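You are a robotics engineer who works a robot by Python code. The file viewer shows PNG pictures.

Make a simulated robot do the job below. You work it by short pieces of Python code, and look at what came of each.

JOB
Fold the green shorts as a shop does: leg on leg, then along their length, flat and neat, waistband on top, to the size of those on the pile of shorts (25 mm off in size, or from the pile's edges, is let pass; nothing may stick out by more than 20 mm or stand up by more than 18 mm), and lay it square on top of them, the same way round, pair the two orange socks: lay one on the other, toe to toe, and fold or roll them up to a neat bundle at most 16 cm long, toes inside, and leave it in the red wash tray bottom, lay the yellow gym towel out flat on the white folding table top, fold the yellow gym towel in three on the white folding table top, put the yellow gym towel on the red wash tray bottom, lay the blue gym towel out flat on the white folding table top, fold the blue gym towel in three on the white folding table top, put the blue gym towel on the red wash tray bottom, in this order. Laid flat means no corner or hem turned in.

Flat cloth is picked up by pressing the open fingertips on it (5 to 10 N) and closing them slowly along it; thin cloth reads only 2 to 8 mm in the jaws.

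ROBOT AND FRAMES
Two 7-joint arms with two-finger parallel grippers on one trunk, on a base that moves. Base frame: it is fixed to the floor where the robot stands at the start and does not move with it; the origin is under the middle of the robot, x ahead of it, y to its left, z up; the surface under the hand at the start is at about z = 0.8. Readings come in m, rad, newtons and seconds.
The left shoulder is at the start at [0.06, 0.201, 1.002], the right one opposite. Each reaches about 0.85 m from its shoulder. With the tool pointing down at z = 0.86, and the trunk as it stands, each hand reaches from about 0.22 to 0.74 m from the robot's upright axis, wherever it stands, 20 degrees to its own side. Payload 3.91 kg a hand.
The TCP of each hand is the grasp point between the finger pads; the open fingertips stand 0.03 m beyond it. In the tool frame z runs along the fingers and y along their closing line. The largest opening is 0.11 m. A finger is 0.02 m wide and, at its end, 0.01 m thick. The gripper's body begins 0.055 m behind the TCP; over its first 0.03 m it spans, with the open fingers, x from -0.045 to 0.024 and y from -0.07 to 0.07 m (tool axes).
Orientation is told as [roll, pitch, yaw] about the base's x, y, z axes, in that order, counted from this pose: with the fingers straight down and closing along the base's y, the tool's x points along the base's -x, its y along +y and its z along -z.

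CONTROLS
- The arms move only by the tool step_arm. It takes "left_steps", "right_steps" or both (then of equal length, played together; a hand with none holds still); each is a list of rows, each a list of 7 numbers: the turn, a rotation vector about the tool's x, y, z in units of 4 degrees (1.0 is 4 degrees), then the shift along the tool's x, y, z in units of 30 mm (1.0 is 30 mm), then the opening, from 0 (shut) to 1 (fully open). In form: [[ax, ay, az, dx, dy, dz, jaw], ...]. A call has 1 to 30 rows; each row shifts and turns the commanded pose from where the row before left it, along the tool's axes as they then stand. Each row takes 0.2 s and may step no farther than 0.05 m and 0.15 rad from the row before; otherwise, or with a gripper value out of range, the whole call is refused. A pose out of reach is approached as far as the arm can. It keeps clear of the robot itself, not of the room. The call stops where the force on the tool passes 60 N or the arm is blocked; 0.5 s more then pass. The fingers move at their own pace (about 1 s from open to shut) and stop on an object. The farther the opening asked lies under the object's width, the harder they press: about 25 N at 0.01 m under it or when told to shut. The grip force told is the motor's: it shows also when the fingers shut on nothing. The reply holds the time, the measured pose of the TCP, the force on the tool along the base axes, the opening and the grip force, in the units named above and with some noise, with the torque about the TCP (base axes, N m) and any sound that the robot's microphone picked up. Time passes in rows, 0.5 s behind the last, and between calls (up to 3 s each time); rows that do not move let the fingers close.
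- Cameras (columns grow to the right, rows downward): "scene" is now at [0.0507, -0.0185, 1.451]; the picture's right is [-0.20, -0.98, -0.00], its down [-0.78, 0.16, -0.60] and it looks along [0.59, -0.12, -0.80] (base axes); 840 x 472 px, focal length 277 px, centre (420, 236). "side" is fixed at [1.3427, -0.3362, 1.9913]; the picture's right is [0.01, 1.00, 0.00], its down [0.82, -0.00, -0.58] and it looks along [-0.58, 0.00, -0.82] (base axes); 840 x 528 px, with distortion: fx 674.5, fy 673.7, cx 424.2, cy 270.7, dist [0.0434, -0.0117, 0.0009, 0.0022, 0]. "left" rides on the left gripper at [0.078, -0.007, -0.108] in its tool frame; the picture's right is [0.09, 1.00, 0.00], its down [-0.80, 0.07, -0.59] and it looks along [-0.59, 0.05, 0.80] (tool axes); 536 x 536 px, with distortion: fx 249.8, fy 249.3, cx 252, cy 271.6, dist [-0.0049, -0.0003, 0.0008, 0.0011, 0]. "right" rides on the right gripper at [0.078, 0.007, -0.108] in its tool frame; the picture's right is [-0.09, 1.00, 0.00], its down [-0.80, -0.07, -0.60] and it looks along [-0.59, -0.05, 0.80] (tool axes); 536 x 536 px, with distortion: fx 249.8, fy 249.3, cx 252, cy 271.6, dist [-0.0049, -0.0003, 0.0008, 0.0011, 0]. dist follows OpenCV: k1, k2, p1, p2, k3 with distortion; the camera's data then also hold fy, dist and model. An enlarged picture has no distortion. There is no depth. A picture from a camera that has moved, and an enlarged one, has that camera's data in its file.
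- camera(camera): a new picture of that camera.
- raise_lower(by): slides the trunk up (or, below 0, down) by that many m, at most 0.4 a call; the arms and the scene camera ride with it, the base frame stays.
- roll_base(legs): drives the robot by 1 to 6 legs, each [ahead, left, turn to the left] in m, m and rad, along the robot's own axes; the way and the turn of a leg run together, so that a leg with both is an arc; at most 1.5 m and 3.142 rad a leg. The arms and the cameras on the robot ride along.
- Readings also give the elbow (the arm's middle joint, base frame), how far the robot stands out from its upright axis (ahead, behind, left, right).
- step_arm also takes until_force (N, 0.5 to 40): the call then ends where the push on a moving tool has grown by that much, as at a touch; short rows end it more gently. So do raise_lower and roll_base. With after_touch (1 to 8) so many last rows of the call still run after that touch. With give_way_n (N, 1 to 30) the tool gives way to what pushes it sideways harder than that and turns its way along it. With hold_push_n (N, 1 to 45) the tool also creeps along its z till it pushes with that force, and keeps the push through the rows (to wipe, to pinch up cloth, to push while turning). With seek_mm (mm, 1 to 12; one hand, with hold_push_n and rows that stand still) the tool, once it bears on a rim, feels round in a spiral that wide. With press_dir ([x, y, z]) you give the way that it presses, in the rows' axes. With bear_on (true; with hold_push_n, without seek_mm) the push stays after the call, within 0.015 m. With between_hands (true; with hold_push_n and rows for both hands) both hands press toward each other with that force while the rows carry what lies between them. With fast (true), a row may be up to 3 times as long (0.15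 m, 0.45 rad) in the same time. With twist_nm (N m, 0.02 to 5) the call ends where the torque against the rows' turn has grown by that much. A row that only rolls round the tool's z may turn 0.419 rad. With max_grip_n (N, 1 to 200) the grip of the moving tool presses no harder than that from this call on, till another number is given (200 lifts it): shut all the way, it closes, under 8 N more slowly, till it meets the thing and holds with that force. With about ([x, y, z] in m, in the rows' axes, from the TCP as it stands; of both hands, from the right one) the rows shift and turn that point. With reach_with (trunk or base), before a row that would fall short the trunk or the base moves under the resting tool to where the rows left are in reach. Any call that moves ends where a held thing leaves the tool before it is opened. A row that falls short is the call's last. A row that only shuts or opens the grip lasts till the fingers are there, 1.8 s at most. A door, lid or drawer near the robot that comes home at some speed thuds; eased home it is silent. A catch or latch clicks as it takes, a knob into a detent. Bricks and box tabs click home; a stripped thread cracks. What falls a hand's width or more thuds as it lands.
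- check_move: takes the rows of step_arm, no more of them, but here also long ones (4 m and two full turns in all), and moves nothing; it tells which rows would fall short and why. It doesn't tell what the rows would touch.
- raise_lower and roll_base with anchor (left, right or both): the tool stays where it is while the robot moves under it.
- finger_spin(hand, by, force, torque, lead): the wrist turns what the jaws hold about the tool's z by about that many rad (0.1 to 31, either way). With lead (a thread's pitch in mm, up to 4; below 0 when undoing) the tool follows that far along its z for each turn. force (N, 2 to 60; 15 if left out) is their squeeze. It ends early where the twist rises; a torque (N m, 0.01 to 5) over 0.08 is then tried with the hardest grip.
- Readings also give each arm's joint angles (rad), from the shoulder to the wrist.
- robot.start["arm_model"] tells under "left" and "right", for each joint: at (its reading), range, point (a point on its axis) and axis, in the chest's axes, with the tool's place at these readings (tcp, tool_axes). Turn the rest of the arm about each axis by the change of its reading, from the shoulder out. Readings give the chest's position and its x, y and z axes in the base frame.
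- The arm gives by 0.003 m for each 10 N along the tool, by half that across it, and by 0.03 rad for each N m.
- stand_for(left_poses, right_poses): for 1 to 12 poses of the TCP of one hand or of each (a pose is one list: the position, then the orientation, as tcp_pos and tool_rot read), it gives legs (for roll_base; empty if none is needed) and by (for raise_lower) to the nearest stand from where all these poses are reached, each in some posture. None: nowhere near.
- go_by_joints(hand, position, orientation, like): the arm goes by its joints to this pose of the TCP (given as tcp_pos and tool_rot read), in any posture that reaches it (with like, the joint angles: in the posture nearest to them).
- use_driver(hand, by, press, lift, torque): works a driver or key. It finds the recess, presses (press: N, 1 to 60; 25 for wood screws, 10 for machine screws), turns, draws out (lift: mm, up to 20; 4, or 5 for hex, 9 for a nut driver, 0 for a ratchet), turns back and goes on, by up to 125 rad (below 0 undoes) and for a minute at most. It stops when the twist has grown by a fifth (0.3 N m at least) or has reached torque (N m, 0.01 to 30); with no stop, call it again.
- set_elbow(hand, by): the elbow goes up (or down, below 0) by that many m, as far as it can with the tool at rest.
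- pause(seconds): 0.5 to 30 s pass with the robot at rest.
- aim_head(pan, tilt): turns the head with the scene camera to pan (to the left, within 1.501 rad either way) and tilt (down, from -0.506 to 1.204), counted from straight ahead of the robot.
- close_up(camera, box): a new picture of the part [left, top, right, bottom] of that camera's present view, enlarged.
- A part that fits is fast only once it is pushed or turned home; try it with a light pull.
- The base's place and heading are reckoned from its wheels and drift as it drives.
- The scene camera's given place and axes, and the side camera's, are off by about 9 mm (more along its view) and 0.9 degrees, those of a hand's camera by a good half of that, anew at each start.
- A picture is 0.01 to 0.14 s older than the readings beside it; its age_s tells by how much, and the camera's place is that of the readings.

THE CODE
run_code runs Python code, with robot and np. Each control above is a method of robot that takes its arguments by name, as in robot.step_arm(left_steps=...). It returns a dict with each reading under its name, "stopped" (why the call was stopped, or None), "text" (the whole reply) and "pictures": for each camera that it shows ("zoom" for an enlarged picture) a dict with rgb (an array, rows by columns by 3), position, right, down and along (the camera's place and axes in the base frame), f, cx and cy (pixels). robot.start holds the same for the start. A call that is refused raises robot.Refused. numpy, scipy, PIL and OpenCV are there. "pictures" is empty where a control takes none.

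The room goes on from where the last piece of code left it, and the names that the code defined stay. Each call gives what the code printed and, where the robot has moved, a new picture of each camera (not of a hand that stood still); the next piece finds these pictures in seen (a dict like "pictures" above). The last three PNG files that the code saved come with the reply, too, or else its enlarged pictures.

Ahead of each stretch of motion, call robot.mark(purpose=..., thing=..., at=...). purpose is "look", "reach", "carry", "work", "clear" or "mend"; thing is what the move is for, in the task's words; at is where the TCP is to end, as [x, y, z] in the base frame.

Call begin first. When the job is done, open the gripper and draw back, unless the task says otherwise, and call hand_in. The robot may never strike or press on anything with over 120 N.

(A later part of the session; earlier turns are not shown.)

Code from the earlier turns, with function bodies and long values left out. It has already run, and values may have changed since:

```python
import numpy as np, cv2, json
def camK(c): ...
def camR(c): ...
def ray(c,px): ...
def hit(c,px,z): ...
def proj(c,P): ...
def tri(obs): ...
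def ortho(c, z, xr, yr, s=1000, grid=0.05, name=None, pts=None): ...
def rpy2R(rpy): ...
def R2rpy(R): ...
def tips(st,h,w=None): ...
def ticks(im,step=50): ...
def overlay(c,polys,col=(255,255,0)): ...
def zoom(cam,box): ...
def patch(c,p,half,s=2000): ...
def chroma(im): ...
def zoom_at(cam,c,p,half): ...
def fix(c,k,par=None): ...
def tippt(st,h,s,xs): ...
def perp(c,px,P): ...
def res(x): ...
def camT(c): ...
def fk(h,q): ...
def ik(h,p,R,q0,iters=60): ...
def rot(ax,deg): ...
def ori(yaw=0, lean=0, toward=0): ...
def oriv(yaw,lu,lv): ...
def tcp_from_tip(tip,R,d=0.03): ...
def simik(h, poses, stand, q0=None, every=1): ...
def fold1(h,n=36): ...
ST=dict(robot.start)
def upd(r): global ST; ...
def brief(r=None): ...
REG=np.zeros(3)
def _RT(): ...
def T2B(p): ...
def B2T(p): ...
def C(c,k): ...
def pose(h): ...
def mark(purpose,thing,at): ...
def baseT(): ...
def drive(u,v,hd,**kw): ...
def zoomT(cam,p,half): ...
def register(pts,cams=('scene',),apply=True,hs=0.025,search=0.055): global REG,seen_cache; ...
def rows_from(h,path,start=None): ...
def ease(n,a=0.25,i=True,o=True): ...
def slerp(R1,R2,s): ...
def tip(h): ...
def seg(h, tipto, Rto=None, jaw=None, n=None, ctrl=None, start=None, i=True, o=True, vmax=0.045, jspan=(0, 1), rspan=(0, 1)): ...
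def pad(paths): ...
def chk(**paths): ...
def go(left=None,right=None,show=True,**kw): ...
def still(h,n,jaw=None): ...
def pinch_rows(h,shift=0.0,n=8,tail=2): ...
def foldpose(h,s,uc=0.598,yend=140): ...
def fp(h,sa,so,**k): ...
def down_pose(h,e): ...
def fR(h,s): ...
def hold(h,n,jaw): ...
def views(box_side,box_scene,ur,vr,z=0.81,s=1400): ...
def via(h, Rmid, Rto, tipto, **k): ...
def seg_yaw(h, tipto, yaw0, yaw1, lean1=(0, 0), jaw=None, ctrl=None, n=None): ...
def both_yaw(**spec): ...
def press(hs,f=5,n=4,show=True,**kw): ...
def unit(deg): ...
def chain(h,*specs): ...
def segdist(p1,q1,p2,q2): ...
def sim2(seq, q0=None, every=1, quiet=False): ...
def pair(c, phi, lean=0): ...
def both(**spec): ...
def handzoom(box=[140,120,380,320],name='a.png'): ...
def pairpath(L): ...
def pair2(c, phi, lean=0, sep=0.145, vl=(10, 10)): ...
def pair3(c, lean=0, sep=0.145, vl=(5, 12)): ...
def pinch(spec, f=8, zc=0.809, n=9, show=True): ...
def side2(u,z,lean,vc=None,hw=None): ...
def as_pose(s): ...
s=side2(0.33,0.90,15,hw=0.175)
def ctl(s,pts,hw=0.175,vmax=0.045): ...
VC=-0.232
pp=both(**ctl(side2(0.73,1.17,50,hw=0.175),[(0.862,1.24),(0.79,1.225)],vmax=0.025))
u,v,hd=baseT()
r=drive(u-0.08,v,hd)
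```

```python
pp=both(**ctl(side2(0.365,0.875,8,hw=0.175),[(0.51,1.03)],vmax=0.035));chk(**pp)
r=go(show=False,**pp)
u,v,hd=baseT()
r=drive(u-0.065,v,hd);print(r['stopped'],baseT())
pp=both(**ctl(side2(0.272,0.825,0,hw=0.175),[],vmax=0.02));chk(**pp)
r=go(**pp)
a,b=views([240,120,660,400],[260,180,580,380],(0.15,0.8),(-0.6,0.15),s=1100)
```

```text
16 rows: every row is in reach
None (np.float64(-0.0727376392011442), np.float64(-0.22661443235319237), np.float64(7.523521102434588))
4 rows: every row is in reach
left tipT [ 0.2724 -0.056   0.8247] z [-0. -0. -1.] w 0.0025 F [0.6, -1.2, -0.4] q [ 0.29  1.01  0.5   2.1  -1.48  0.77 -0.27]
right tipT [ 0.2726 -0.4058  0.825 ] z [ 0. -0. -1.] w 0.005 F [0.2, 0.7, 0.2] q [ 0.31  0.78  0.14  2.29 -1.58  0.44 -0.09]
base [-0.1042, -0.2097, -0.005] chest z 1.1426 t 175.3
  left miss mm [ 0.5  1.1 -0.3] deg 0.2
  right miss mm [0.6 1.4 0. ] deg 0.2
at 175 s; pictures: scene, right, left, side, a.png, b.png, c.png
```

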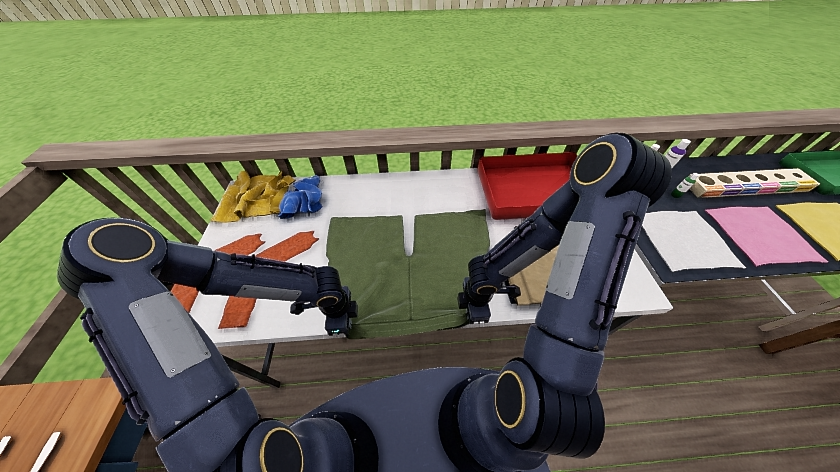

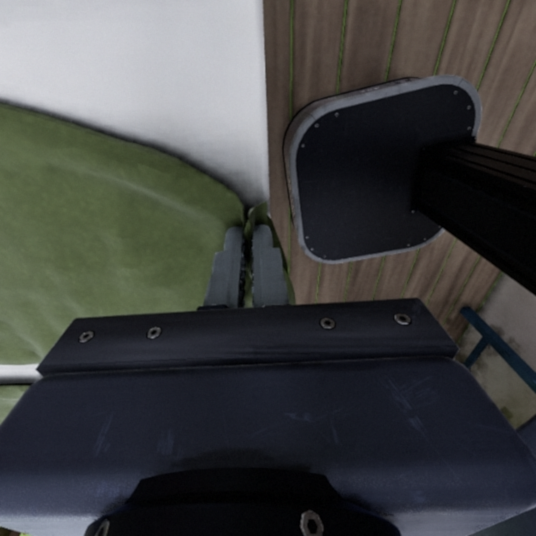

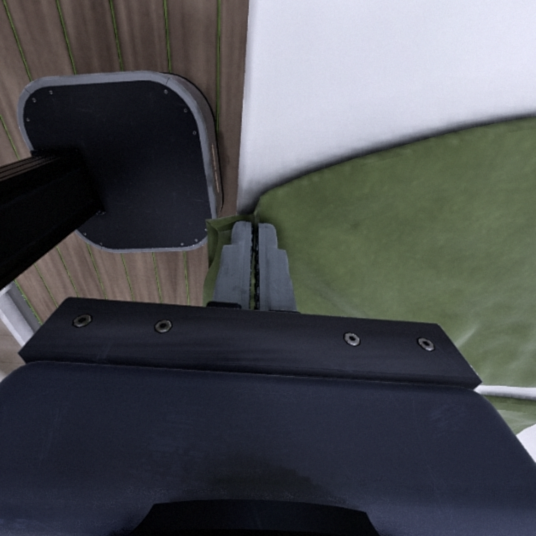

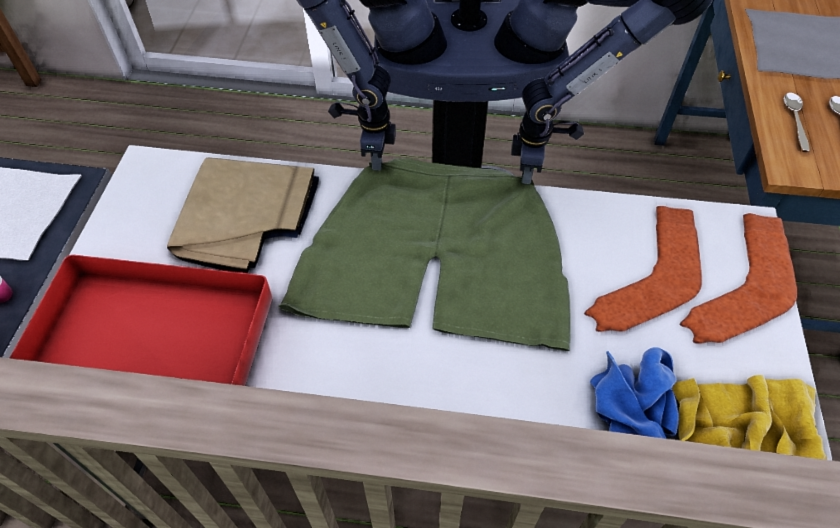

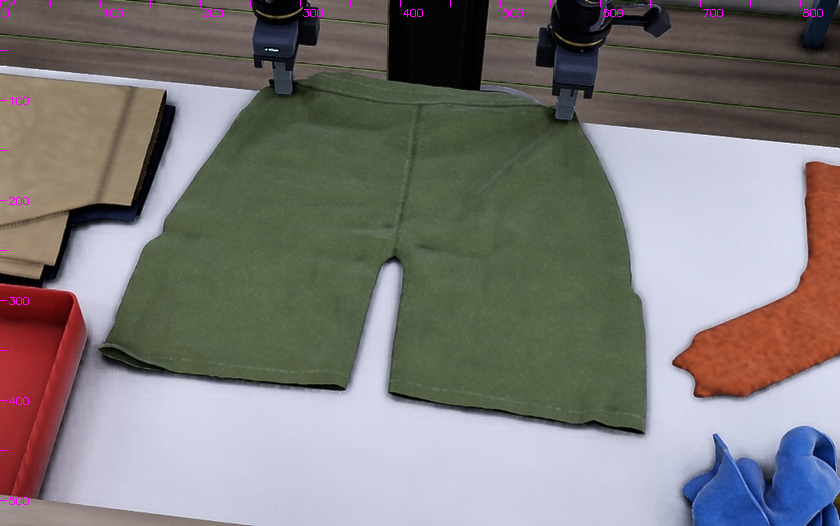

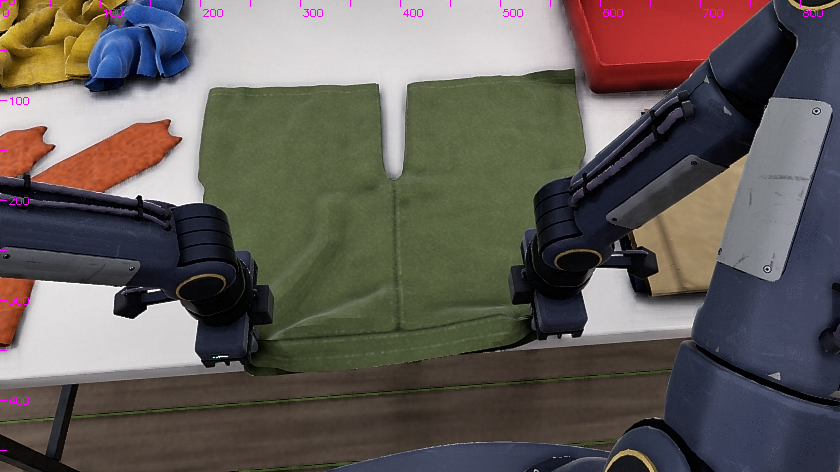

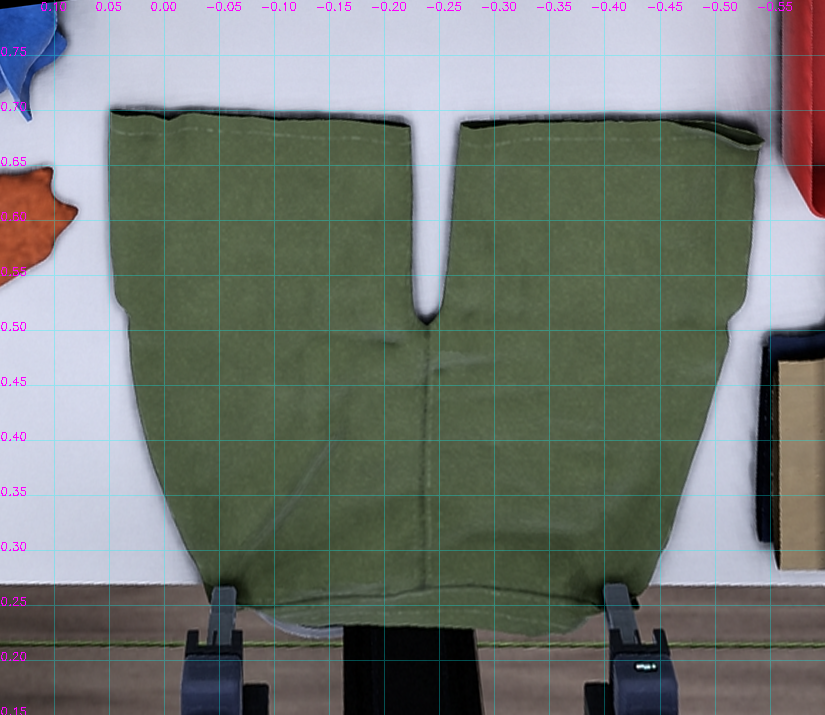

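```python
register([(0.597,0.089),(0.70,0.05),(0.686,-0.225),(0.688,-0.27),(0.51,-0.238),(0.475,0.227)],cams=('scene',),apply=False)
def F2(s,vc=-0.238):
    a=np.pi*s
    tl=np.array([0.272,vc+0.18*np.cos(a),0.822+0.155*np.sin(a)]);Rl=ori(-90-145*s,15*s,45)
    tr=np.array([0.675,vc+0.25*np.cos(a)-0.02*s,0.81+0.25*np.sin(a)+0.015*s]);Rr=oriv(0,32-10*s,25*s)
    return [(tcp_from_tip(tl,Rl),Rl),(tcp_from_tip(tr,Rr),Rr)]
for st in[(-0.06,-0.11,7.5,1.1426),(-0.05,-0.11,7.5,1.03),(-0.05,-0.15,15,1.03)]:
    print(st);q=sim2([(st,*F2(s)) for s in np.linspace(0,1,21)],every=5)
```

```text
scene [0.597 0.089] 0.98 [ 0.001 -0.003]
scene [0.7  0.05] 0.95 [ 0.011 -0.004]
scene [ 0.686 -0.225] 0.97 [ 0.0105 -0.0025]
scene [ 0.688 -0.27 ] 0.96 [ 0.0055 -0.003 ]
scene [ 0.51  -0.238] 0.95 [ 0.004 -0.003]
scene [0.475 0.227] 0.22 [-0.015  0.027]
dth deg 0.12433344882933936 shift at centre [ 0.0064 -0.0031] res 0.004966450665498834
(-0.06, -0.11, 7.5, 1.1426)
0 L [-0.01  1.19  0.57  2.02 -1.46  0.87  0.02] R [-0.25  1.64  0.23  0.56 -1.17  0.75  1.04] err 0.000 0.000 clear 0.15
5 L [-0.15  1.04  0.8   1.95 -1.19  1.12 -0.63] R [-0.1   1.13  0.37  0.96 -1.03  0.83  0.86] err 0.000 0.000 clear 0.18
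10 L [-0.5   1.2   0.85  1.57 -1.11  1.35 -1.21] R [ 0.32  0.86  0.6   1.07 -0.78  0.9   0.4 ] err 0.000 0.000 clear 0.14
15 L [-0.85  1.5   0.75  1.04 -1.12  1.42 -1.92] R [ 0.71  1.    0.76  0.84 -0.6   1.01 -0.12] err 0.000 0.000 clear 0.08
20 L [-1.04  1.83  0.66  0.59 -1.13  1.38 -2.66] R [ 0.67  1.53  0.82  0.05 -0.51  1.27 -0.62] err 0.000 0.003 clear 0.03
(-0.05, -0.11, 7.5, 1.03)
0 L [-0.01  0.9   0.77  2.08 -1.11  1.01 -0.14] R [-0.33  1.37  0.15  0.77 -1.02  0.82  1.02] err 0.000 0.000 clear 0.14
5 L [-0.15  0.83  0.99  1.89 -0.93  1.33 -0.75] R [-0.2   0.98  0.33  0.87 -0.84  1.01  0.72] err 0.000 0.000 clear 0.16
10 L [-0.56  1.01  0.92  1.46 -0.92  1.54 -1.31] R [ 0.18  0.74  0.49  0.88 -0.6   1.13  0.3 ] err 0.000 0.000 clear 0.12
15 L [-0.92  1.32  0.74  0.97 -0.96  1.59 -2.  ] R [ 0.58  0.83  0.6   0.74 -0.4   1.2  -0.15] err 0.000 0.000 clear 0.05
20 L [-1.06  1.62  0.67  0.69 -1.04  1.52 -2.66] R [ 0.74  1.19  0.64  0.46 -0.33  1.22 -0.46] err 0.000 0.000 clear 0.01
(-0.05, -0.15, 15, 1.03)
0 L [-0.01  0.92  0.77  2.04 -1.11  1.02 -0.29] R [-0.27  1.33  0.1   0.81 -1.01  0.83  1.1 ] err 0.000 0.000 clear 0.16
5 L [-0.15  0.83  0.99  1.88 -0.93  1.32 -0.88] R [-0.15  0.92  0.27  0.95 -0.84  0.99  0.81] err 0.000 0.000 clear 0.18
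10 L [-0.57  0.99  0.94  1.51 -0.93  1.52 -1.4 ] R [ 0.26  0.62  0.44  1.02 -0.57  1.07  0.38] err 0.000 0.000 clear 0.13
15 L [-0.93  1.28  0.78  1.08 -0.98  1.55 -2.02] R [ 0.73  0.67  0.56  0.97 -0.31  1.07 -0.11] err 0.000 0.000 clear 0.06
20 L [-1.06  1.57  0.72  0.86 -1.09  1.48 -2.63] R [ 0.93  1.02  0.6   0.8  -0.24  1.03 -0.43] err 0.000 0.000 clear 0.04
at 175 s; pictures: 303_zoom.png, 304_zoom.png, 305_zoom.png
```

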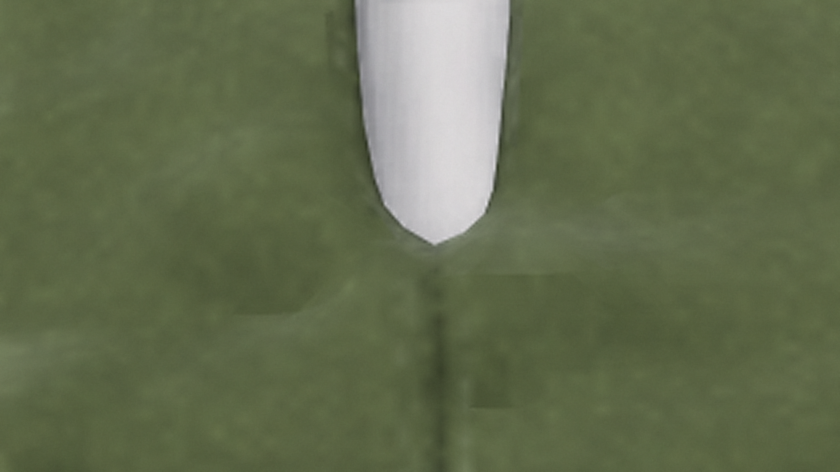

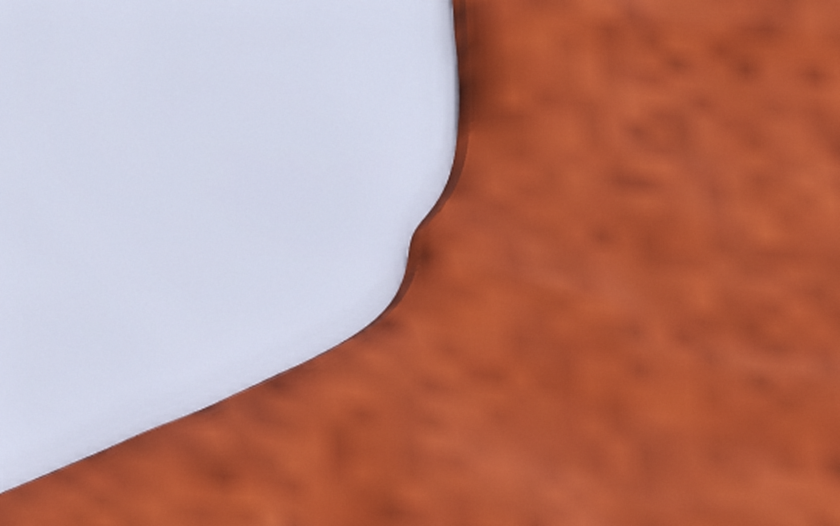

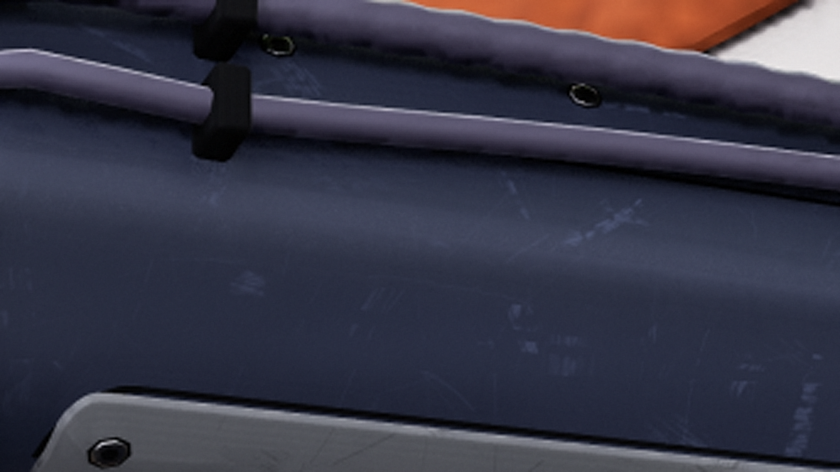

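```python
o=T2B([0.004,-0.003,0]);REG[:2]=o[:2]
for st1,st2 in[((-0.06,-0.10,12,1.10),(-0.06,-0.38,18,1.10)),((-0.06,-0.12,18,1.1426),(-0.06,-0.42,25,1.1426)),((-0.05,-0.10,15,1.04),(-0.05,-0.40,20,1.04))]:
    print(st1,st2);q=sim2([(st1,*F2(s)) for s in np.linspace(0,0.45,10)],every=9)
    q=sim2([(tuple(np.array(st1)+(np.array(st2)-st1)*k),*F2(0.45)) for k in np.linspace(0,1,6)],q0=q,every=5)
    q=sim2([(st2,*F2(s)) for s in np.linspace(0.5,1,11)],q0=q,every=5)
```

```text
(-0.06, -0.1, 12, 1.1) (-0.06, -0.38, 18, 1.1)
0 L [-0.09  1.14  0.67  1.97 -1.31  0.96 -0.08] R [-0.2   1.42  0.11  0.82 -1.11  0.7   1.12] err 0.000 0.000 clear 0.16
9 L [-0.52  1.14  0.9   1.55 -1.05  1.41 -1.18] R [ 0.28  0.75  0.49  1.09 -0.7   0.92  0.43] err 0.000 0.000 clear 0.13
0 L [-0.53  1.13  0.88  1.55 -1.03  1.4  -1.18] R [ 0.28  0.75  0.49  1.09 -0.7   0.92  0.43] err 0.000 0.000 clear 0.13
5 L [ 0.16  0.69  0.96  2.03 -1.02  1.2  -1.66] R [-0.19  1.08  0.36  0.66 -0.83  1.1   0.79] err 0.000 0.000 clear 0.24
0 L [ 0.07  0.73  0.96  2.01 -1.03  1.23 -1.7 ] R [-0.1   0.97  0.38  0.81 -0.81  1.04  0.77] err 0.000 0.000 clear 0.25
5 L [-0.33  1.05  0.87  1.87 -1.2   1.29 -1.96] R [ 0.43  0.78  0.52  1.22 -0.64  0.75  0.46] err 0.000 0.000 clear 0.21
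10 L [-0.5   1.36  0.7   1.75 -1.43  1.21 -2.38] R [ 0.75  1.09  0.61  1.19 -0.59  0.56  0.11] err 0.000 0.000 clear 0.18
(-0.06, -0.12, 18, 1.1426) (-0.06, -0.42, 25, 1.1426)
0 L [-0.12  1.27  0.61  1.9  -1.41  0.92 -0.13] R [-0.1   1.46  0.12  0.85 -1.23  0.66  1.26] err 0.000 0.000 clear 0.18
9 L [-0.55  1.22  0.87  1.58 -1.12  1.34 -1.2 ] R [ 0.44  0.71  0.52  1.26 -0.79  0.8   0.54] err 0.000 0.000 clear 0.14
0 L [-0.55  1.21  0.86  1.58 -1.11  1.32 -1.2 ] R [ 0.44  0.71  0.52  1.26 -0.79  0.8   0.54] err 0.000 0.000 clear 0.14
5 L [ 0.14  0.82  0.88  2.   -1.15  1.14 -1.74] R [-0.08  1.06  0.37  0.79 -0.92  1.01  0.93] err 0.000 0.000 clear 0.26
0 L [ 0.06  0.85  0.89  2.   -1.17  1.17 -1.77] R [ 0.02  0.96  0.39  0.94 -0.9   0.94  0.91] err 0.000 0.000 clear 0.27
5 L [-0.31  1.14  0.82  1.89 -1.32  1.22 -2.01] R [ 0.55  0.78  0.53  1.34 -0.76  0.63  0.6 ] err 0.000 0.000 clear 0.22
10 L [-0.51  1.44  0.63  1.75 -1.54  1.12 -2.41] R [ 0.88  1.12  0.63  1.26 -0.73  0.44  0.24] err 0.000 0.000 clear 0.20
(-0.05, -0.1, 15, 1.04) (-0.05, -0.4, 20, 1.04)
0 L [-0.13  1.03  0.77  1.97 -1.14  1.05 -0.17] R [-0.21  1.23  0.06  1.   -1.05  0.71  1.15] err 0.000 0.000 clear 0.16
9 L [-0.6   1.06  0.93  1.46 -0.95  1.51 -1.25] R [ 0.28  0.62  0.44  1.07 -0.59  1.02  0.38] err 0.000 0.000 clear 0.12
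0 L [-0.62  1.04  0.91  1.46 -0.93  1.5  -1.26] R [ 0.28  0.62  0.43  1.07 -0.59  1.02  0.38] err 0.000 0.000 clear 0.12
5 L [ 0.19  0.53  1.02  1.96 -0.84  1.29 -1.84] R [-0.26  1.06  0.31  0.51 -0.77  1.24  0.74] err 0.000 0.000 clear 0.23
0 L [ 0.1   0.58  1.03  1.95 -0.87  1.32 -1.87] R [-0.17  0.93  0.33  0.7  -0.74  1.17  0.74] err 0.000 0.000 clear 0.24
5 L [-0.32  0.91  0.94  1.86 -1.06  1.36 -2.07] R [ 0.36  0.66  0.46  1.21 -0.54  0.84  0.46] err 0.000 0.000 clear 0.22
10 L [-0.48  1.23  0.8   1.82 -1.34  1.29 -2.44] R [ 0.71  0.9   0.54  1.3  -0.45  0.56  0.13] err 0.000 0.000 clear 0.17
at 175 s; pictures: none, as the robot has not moved
```

```python
mark('clear','green shorts',[0.30,-0.41,0.93])
t=tip('right')
pp=chain('right',dict(tipto=[t[0]+0.008,t[1],0.811],jaw=0.1,n=3),dict(tipto=[t[0]+0.008,t[1],0.809],jaw=0.4,n=3),dict(tipto=[t[0]-0.03,t[1]-0.004,0.808],n=5),
         dict(tipto=[0.42,-0.40,0.93],Rto=ori(50,12,0),ctrl=[[t[0]-0.03,t[1],0.90]],n=10))
chk(right=pp)
r=go(right=pp)
mark('reach','green shorts',[0.66,0.023,0.83])
r=drive(-0.06,-0.075,15,anchor='left');print(r['stopped'],baseT());brief()
RH=oriv(0,32,0)
pp=seg('right',[0.665,0.023,0.845],RH,jaw=0.37,ctrl=[[0.62,-0.08,0.93]]);chk(right=pp)
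r=go(right=pp)
a,b=views([240,120,660,400],[260,150,680,380],(0.15,0.8),(-0.6,0.15),s=1100)
```

```text
21 rows: every row is in reach
left tipT [ 0.2684 -0.0529  0.8248] z [-0. -0. -1.] w 0.0025 F [0.6, -0.4, -0.3] q [ 0.29  1.01  0.5   2.1  -1.48  0.78 -0.27]
right tipT [ 0.42   -0.3999  0.9301] z [ 0.2   0.   -0.98] w 0.0436 F [-0.1, 0.3, 0.2] q [ 0.33  0.59  0.33  1.96 -1.04  0.63  0.02]
base [-0.1042, -0.2097, -0.005] chest z 1.1424 t 180.2
  right miss mm [0.1 0.  0.2] deg 0.4
None (np.float64(-0.06311853594052612), np.float64(-0.07932534743552917), np.float64(14.857380880109123))
left tipT [ 0.2678 -0.0567  0.8246] z [ 0. -0. -1.] w 0.0025 F [0.4, -0.2, -0.4] q [-0.18  1.3   0.62  1.89 -1.41  0.92 -0.03]
right tipT [ 0.4538 -0.19    0.9301] z [ 0.2   0.03 -0.98] w 0.0436 F [0.0, 0.3, 0.0] q [ 0.33  0.59  0.33  1.96 -1.04  0.63  0.02]
base [-0.0711, -0.0686, 0.123] chest z 1.142 t 183.9
11 rows: every row is in reach
left tipT [ 0.2679 -0.0562  0.8246] z [ 0. -0. -1.] w 0.0025 F [0.9, -0.2, -0.3] q [-0.18  1.3   0.62  1.89 -1.41  0.92 -0.03]
right tipT [0.6661 0.0223 0.8453] z [ 0.53  0.   -0.85] w 0.0407 F [0.2, 0.1, -0.1] q [-0.19  1.35 -0.01  0.99 -1.1   0.59  1.23]
base [-0.0711, -0.0687, 0.123] chest z 1.1416 t 187.3
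  right miss mm [ 1.  -0.8  0.3] deg 0.2
at 187 s; pictures: scene, right, left, side, a.png, b.png, c.png
```

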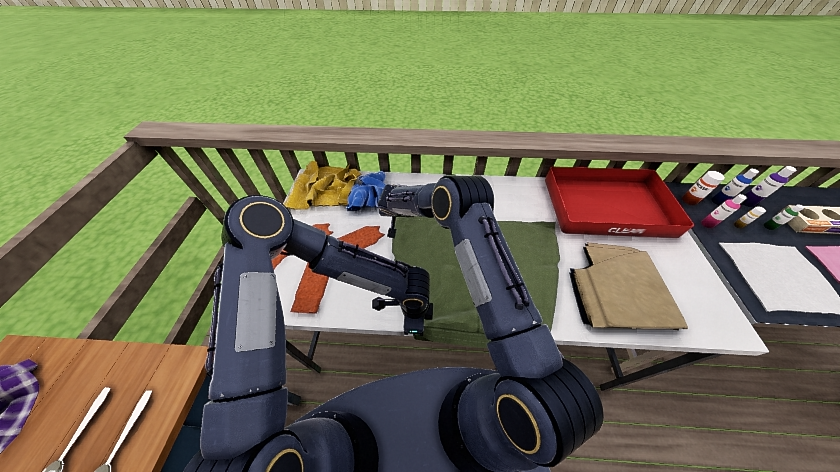

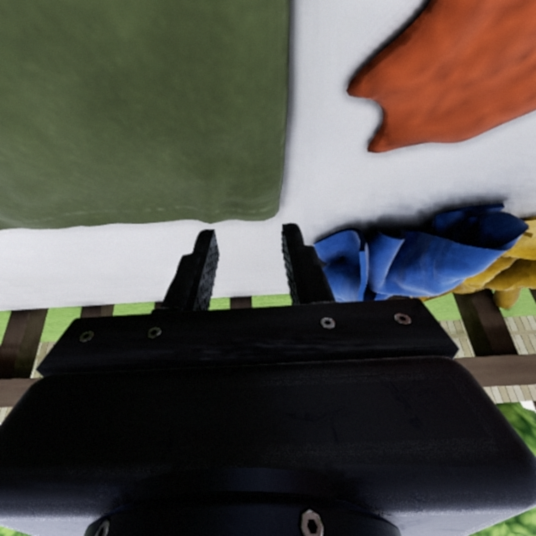

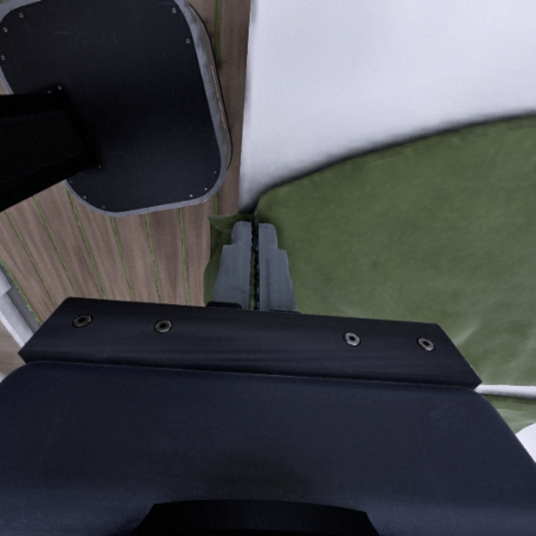

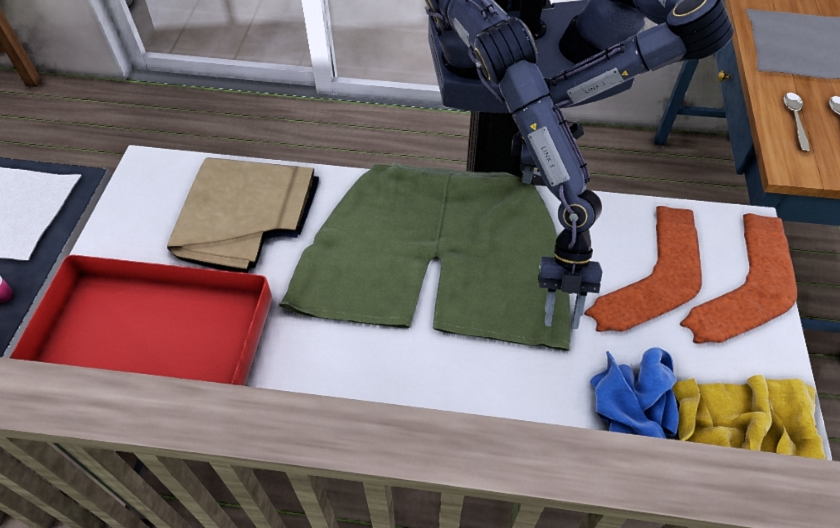

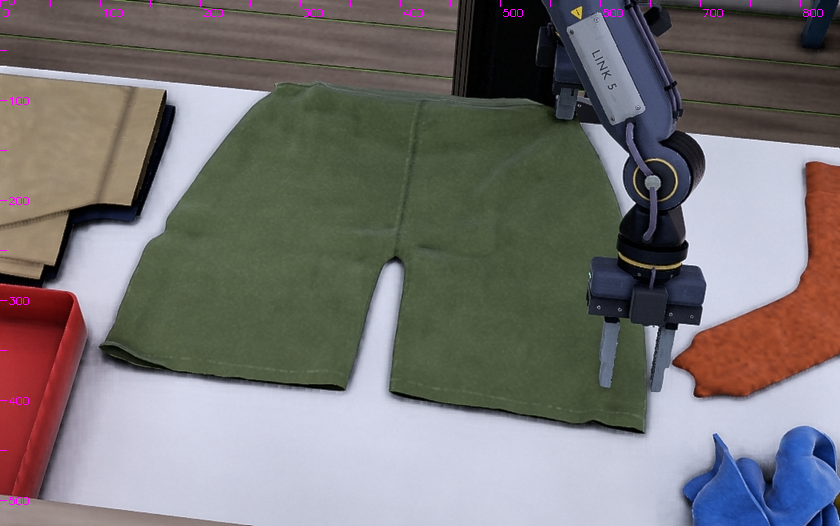

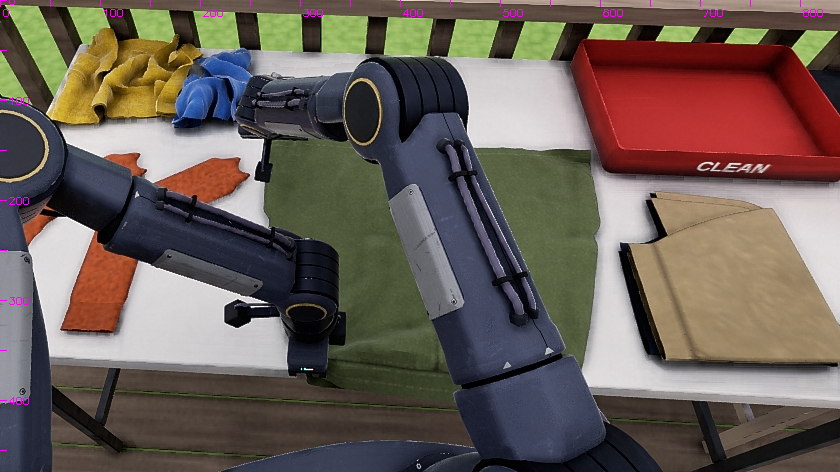

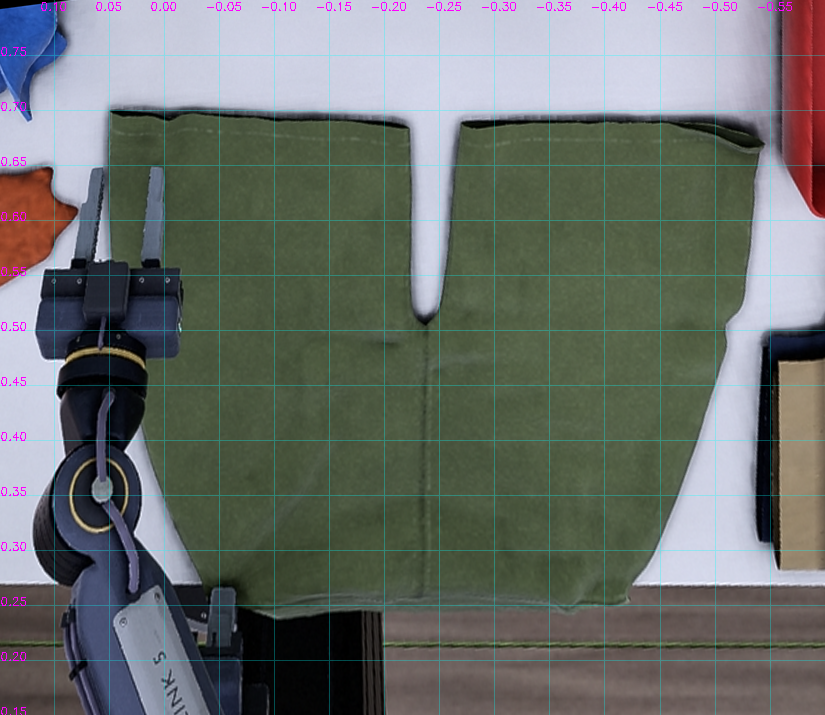

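```python
rc=C(seen['right'],'right')
P=hit(rc,[(278,216),(287,100),(348,92),(215,222)],0.808);print(P)
c=P[0]
r=pinch({'right':dict(at=(c[0]-0.019,c[1]-0.028),R=RH,w=0.0407,z=0.812,shift=-0.012,ctrl=[])},f=8)
handzoom([130,100,390,320])
```

```text
[[ 0.6984  0.0439  0.808 ]
 [ 0.6034  0.0452  0.808 ]
 [ 0.6024  0.073   0.808 ]
 [ 0.7001 -0.0087  0.808 ]]
pressed [('right', array([0.6792, 0.0161, 0.8072]), [-1.1, 0.7, 8.7])]
left tipT [ 0.2677 -0.056   0.8246] z [ 0. -0. -1.] w 0.0025 F [1.2, -0.1, -0.1] q [-0.18  1.3   0.62  1.89 -1.41  0.92 -0.03]
right tipT [0.6791 0.0066 0.8075] z [ 0.53  0.   -0.85] w 0.0076 F [-0.2, 2.3, 7.6] q [-0.14  1.43 -0.03  0.91 -1.1   0.54  1.21]
base [-0.0711, -0.0687, 0.123] chest z 1.1416 t 192.1
grip [19.3]
at 192 s; pictures: scene, right, side, a.png
```

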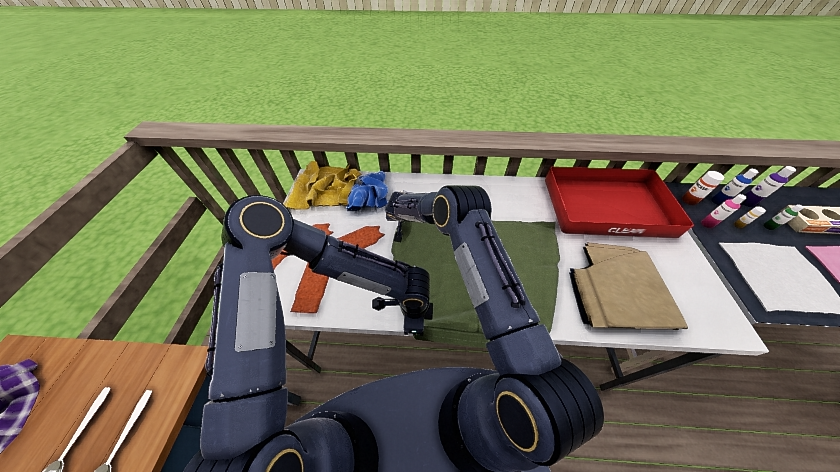

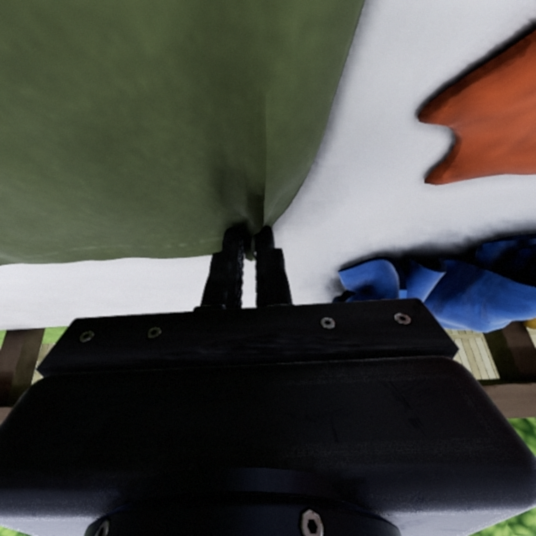

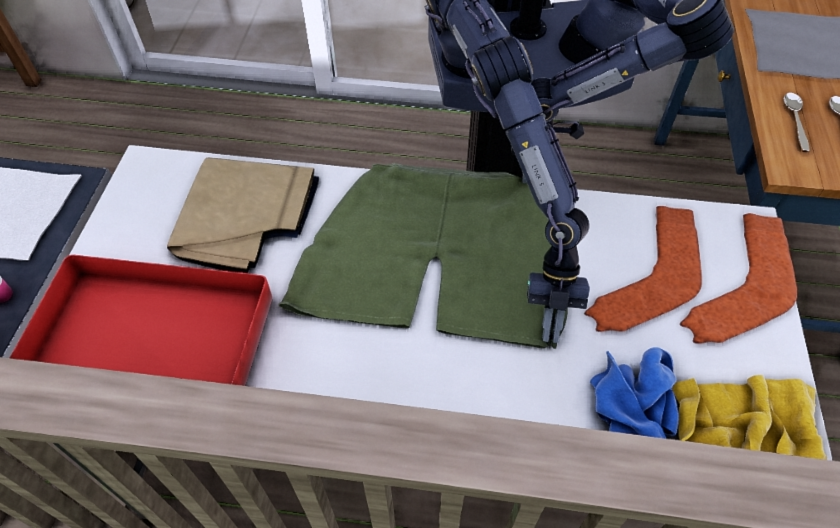

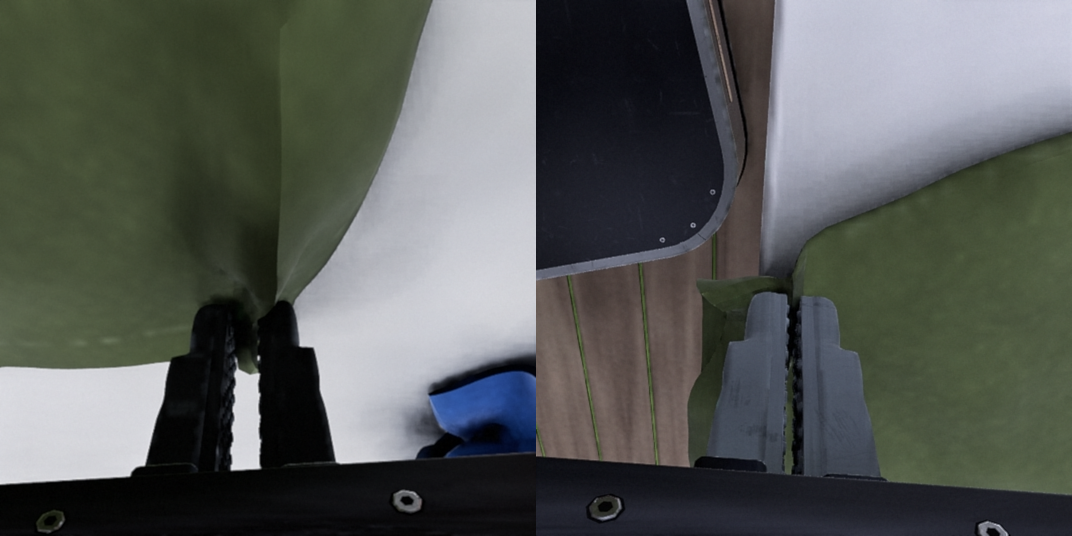

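```python
o=T2B([0.0,-0.006,0]);REG[:2]=o[:2]
TL,TR=tip('left'),tip('right');print(TL,TR)
VM=-0.238
def F2(s):
    a=np.pi*s
    rl=TL[1]-VM;rr=TR[1]-VM
    tl=np.array([TL[0]+0.004*np.sin(a),VM+rl*np.cos(a),TL[2]+(0.978-TL[2])*np.sin(a)]);Rl=ori(-90-145*s,15*s,45)
    tr=np.array([TR[0]-0.008*np.sin(a),VM+rr*np.cos(a),TR[2]+0.003+0.25*np.sin(a)]);Rr=oriv(0,32-10*s,20*s)
    return [(tcp_from_tip(tl,Rl),Rl),(tcp_from_tip(tr,Rr),Rr)]
pp=pairpath([F2(0.42*e) for e in ease(16)]);chk(**pp)
mark('work','green shorts',pp['right'][-1][0])
r=go(**pp)
if not r['stopped'] and ST['right_gripper_width']>0.0015:
    r=drive(-0.06,-0.36,20,anchor='both');print(r['stopped'],baseT());brief()
a,b=views([240,120,660,400],[260,120,680,380],(0.15,0.8),(-0.6,0.15),s=1100)
```

```text
[ 0.2677 -0.05    0.8246] [0.6791 0.0126 0.8075]
16 rows: every row is in reach
left tipT [ 0.2713 -0.1928  0.9728] z [ 0.08  0.08 -0.99] w 0.0025 F [0.8, 0.4, -0.7] q [-0.54  1.28  0.92  1.53 -1.17  1.38 -1.07]
right tipT [ 0.6717 -0.1777  1.0488] z [ 0.46  0.13 -0.88] w 0.0065 F [-0.2, 0.7, -0.8] q [ 0.28  0.73  0.34  1.25 -0.73  0.75  0.52]
base [-0.0712, -0.0687, 0.123] chest z 1.1415 t 195.8
  left miss mm [-0.3 -1.5 -0.4] deg 0.2
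  right miss mm [ 0.3 -1.8 -3.8] deg 0.5
None (np.float64(-0.055992203703072924), np.float64(-0.3570891143065683), np.float64(19.612930579694957))
left tipT [ 0.2733 -0.1895  0.9732] z [ 0.08  0.08 -0.99] w 0.0025 F [0.9, -0.1, -0.7] q [ 0.19  0.9   1.    2.06 -1.23  1.24 -1.44]
right tipT [ 0.6741 -0.1765  1.0491] z [ 0.46  0.13 -0.88] w 0.0065 F [-0.4, 0.5, -0.5] q [-0.18  1.09  0.23  0.81 -0.83  0.97  0.89]
base [-0.1026, -0.3507, 0.206] chest z 1.1425 t 202.2
at 203 s; pictures: scene, right, left, side, a.png, b.png, c.png
```

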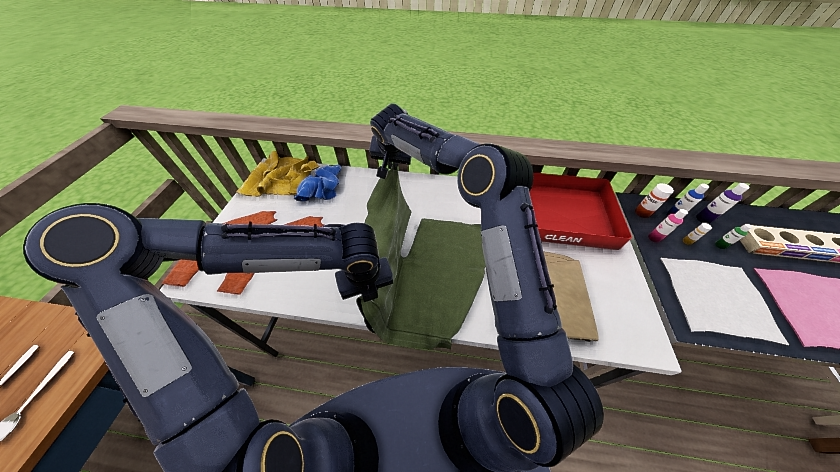

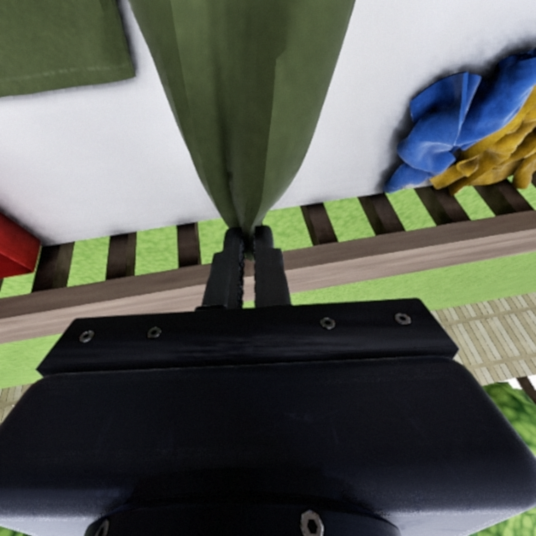

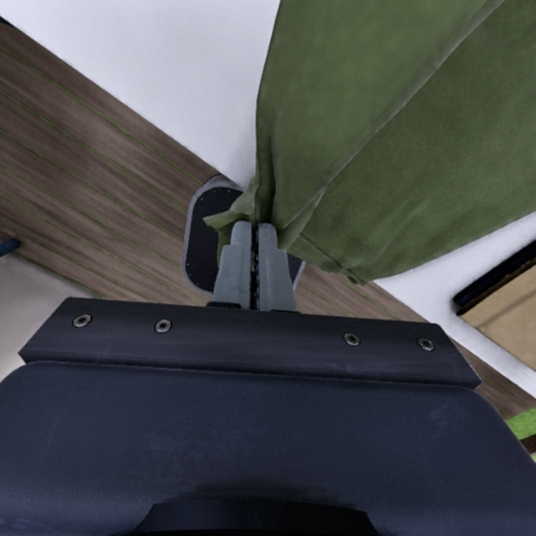

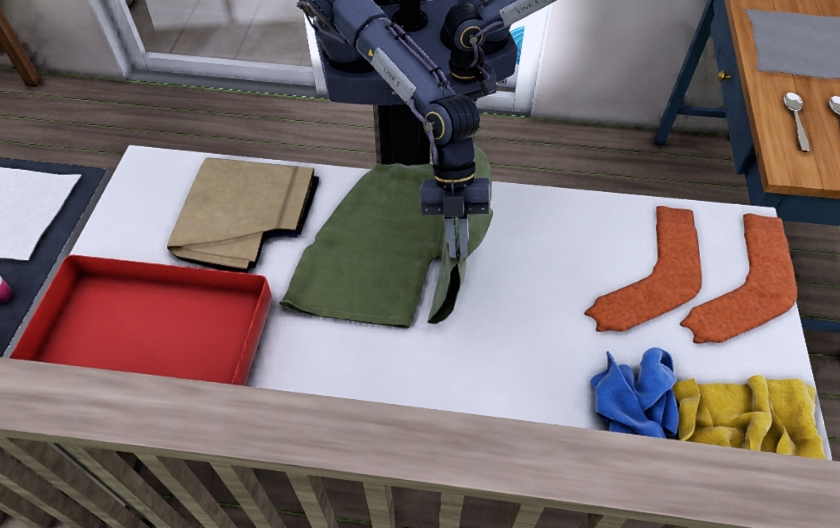

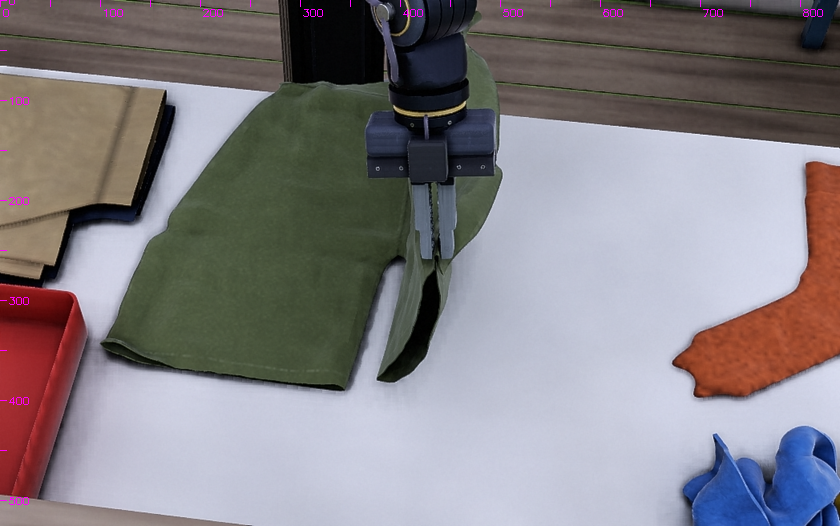

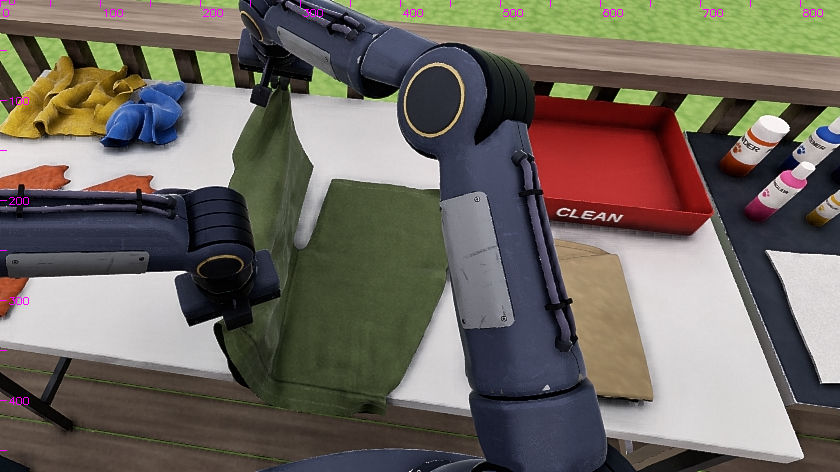

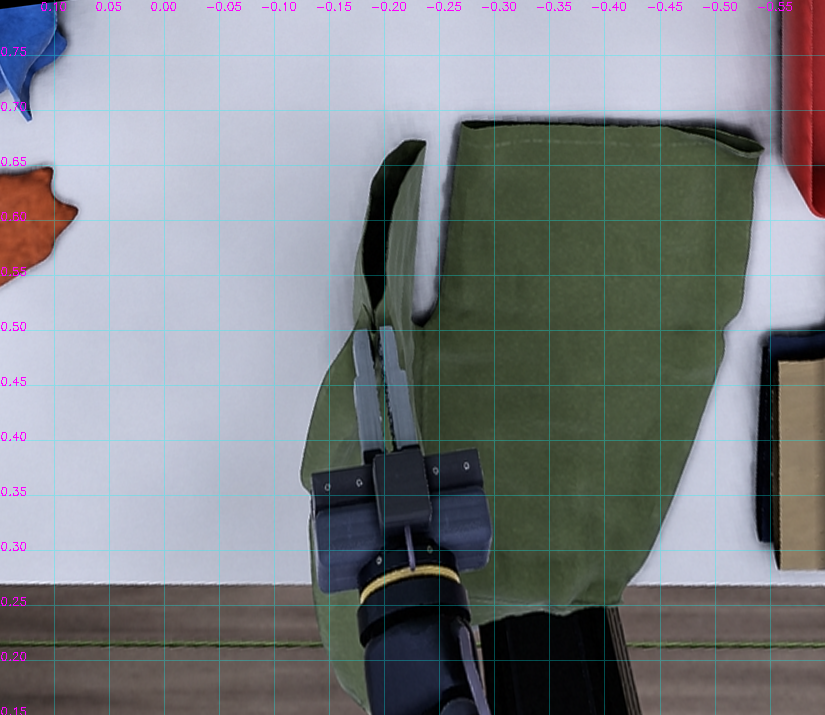

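```python
rc=C(seen['right'],'right');lc=C(seen['left'],'left')
print('static inner: side',hit(a,[(346,387)],0.805),'scene',hit(b,[(332,180)],0.805),'right',hit(rc,[(136,76)],0.805))
print('crotch side',hit(a,[(394,258)],0.805),'scene',hit(b,[(300,249)],0.805))
print('table edge: side',hit(a,[(200,84),(700,134)],0.801),'scene',hit(b,[(100,359),(440,411),(800,458)],0.801),'left',hit(lc,[(20,37),(200,160),(480,362)],0.801))
print('pile corner scene',hit(b,[(652,398)],0.82))
print('hanging corner',tri([(a,(380,380)),(b,(313,166))]))
```

```text
static inner: side [ 0.6821 -0.2688  0.805 ] scene [ 0.6832 -0.2654  0.805 ] right [ 0.6843 -0.2649  0.805 ]
crotch side [ 0.5041 -0.2382  0.805 ] scene [ 0.5048 -0.2283  0.805 ]
table edge: side [[ 0.2584 -0.5194  0.801 ]
 [ 0.2611  0.1173  0.801 ]] scene [[ 0.2528  0.0596  0.801 ]
 [ 0.2445 -0.4902  0.801 ]
 [ 0.248  -1.0076  0.801 ]] left [[ 0.2568  0.0786  0.801 ]
 [ 0.2583 -0.1215  0.801 ]
 [ 0.2487 -0.7015  0.801 ]]
pile corner scene [ 0.3009 -0.8056  0.82  ]
hanging corner (array([ 0.6875, -0.2284,  0.838 ]), [0.0029, 0.0029])
at 203 s; pictures: none, as the robot has not moved
```

```python
o=T2B([-0.001,0.004,0]);REG[:2]=o[:2]
RL1,RR1=F2(0.52)[0][1],F2(0.52)[1][1];RL2,RR2=F2(1)[0][1],F2(1)[1][1]
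pp={'left':chain('left',dict(tipto=[0.273,-0.232,0.974],Rto=RL1,n=5,o=False),dict(tipto=[0.27,-0.411,0.835],Rto=RL2,ctrl=[[0.273,-0.31,0.965],[0.271,-0.37,0.90]],n=17,i=False)),
    'right':chain('right',dict(tipto=[0.672,-0.21,1.012],Rto=RR1,n=5,o=False),dict(tipto=[0.667,-0.497,0.832],Rto=RR2,ctrl=[[0.671,-0.32,1.02],[0.669,-0.42,0.92]],n=17,i=False))}
chk(**pp)
mark('work','green shorts',pp['right'][-1][0])
r=go(**pp)
a,b=views([240,130,540,360],[330,190,600,380],(0.15,0.8),(-0.62,-0.1),s=1100)
```

```text
22 rows: every row is in reach
left tipT [ 0.27   -0.4119  0.8348] z [ 0.19  0.18 -0.97] w 0.0022 F [1.0, 0.2, 0.2] q [-0.48  1.53  0.78  1.69 -1.58  1.29 -2.34]
right tipT [ 0.6665 -0.4969  0.831 ] z [ 0.37  0.33 -0.87] w 0.004 F [-0.2, 1.1, 0.1] q [ 0.76  1.08  0.51  1.27 -0.7   0.44  0.22]
base [-0.1027, -0.3506, 0.206] chest z 1.1432 t 208.1
  left miss mm [-0.1 -0.8 -0.2] deg 0.2
  right miss mm [-0.6  0.2 -1.1] deg 0.3
at 208 s; pictures: scene, right, left, side, a.png, b.png, c.png
```

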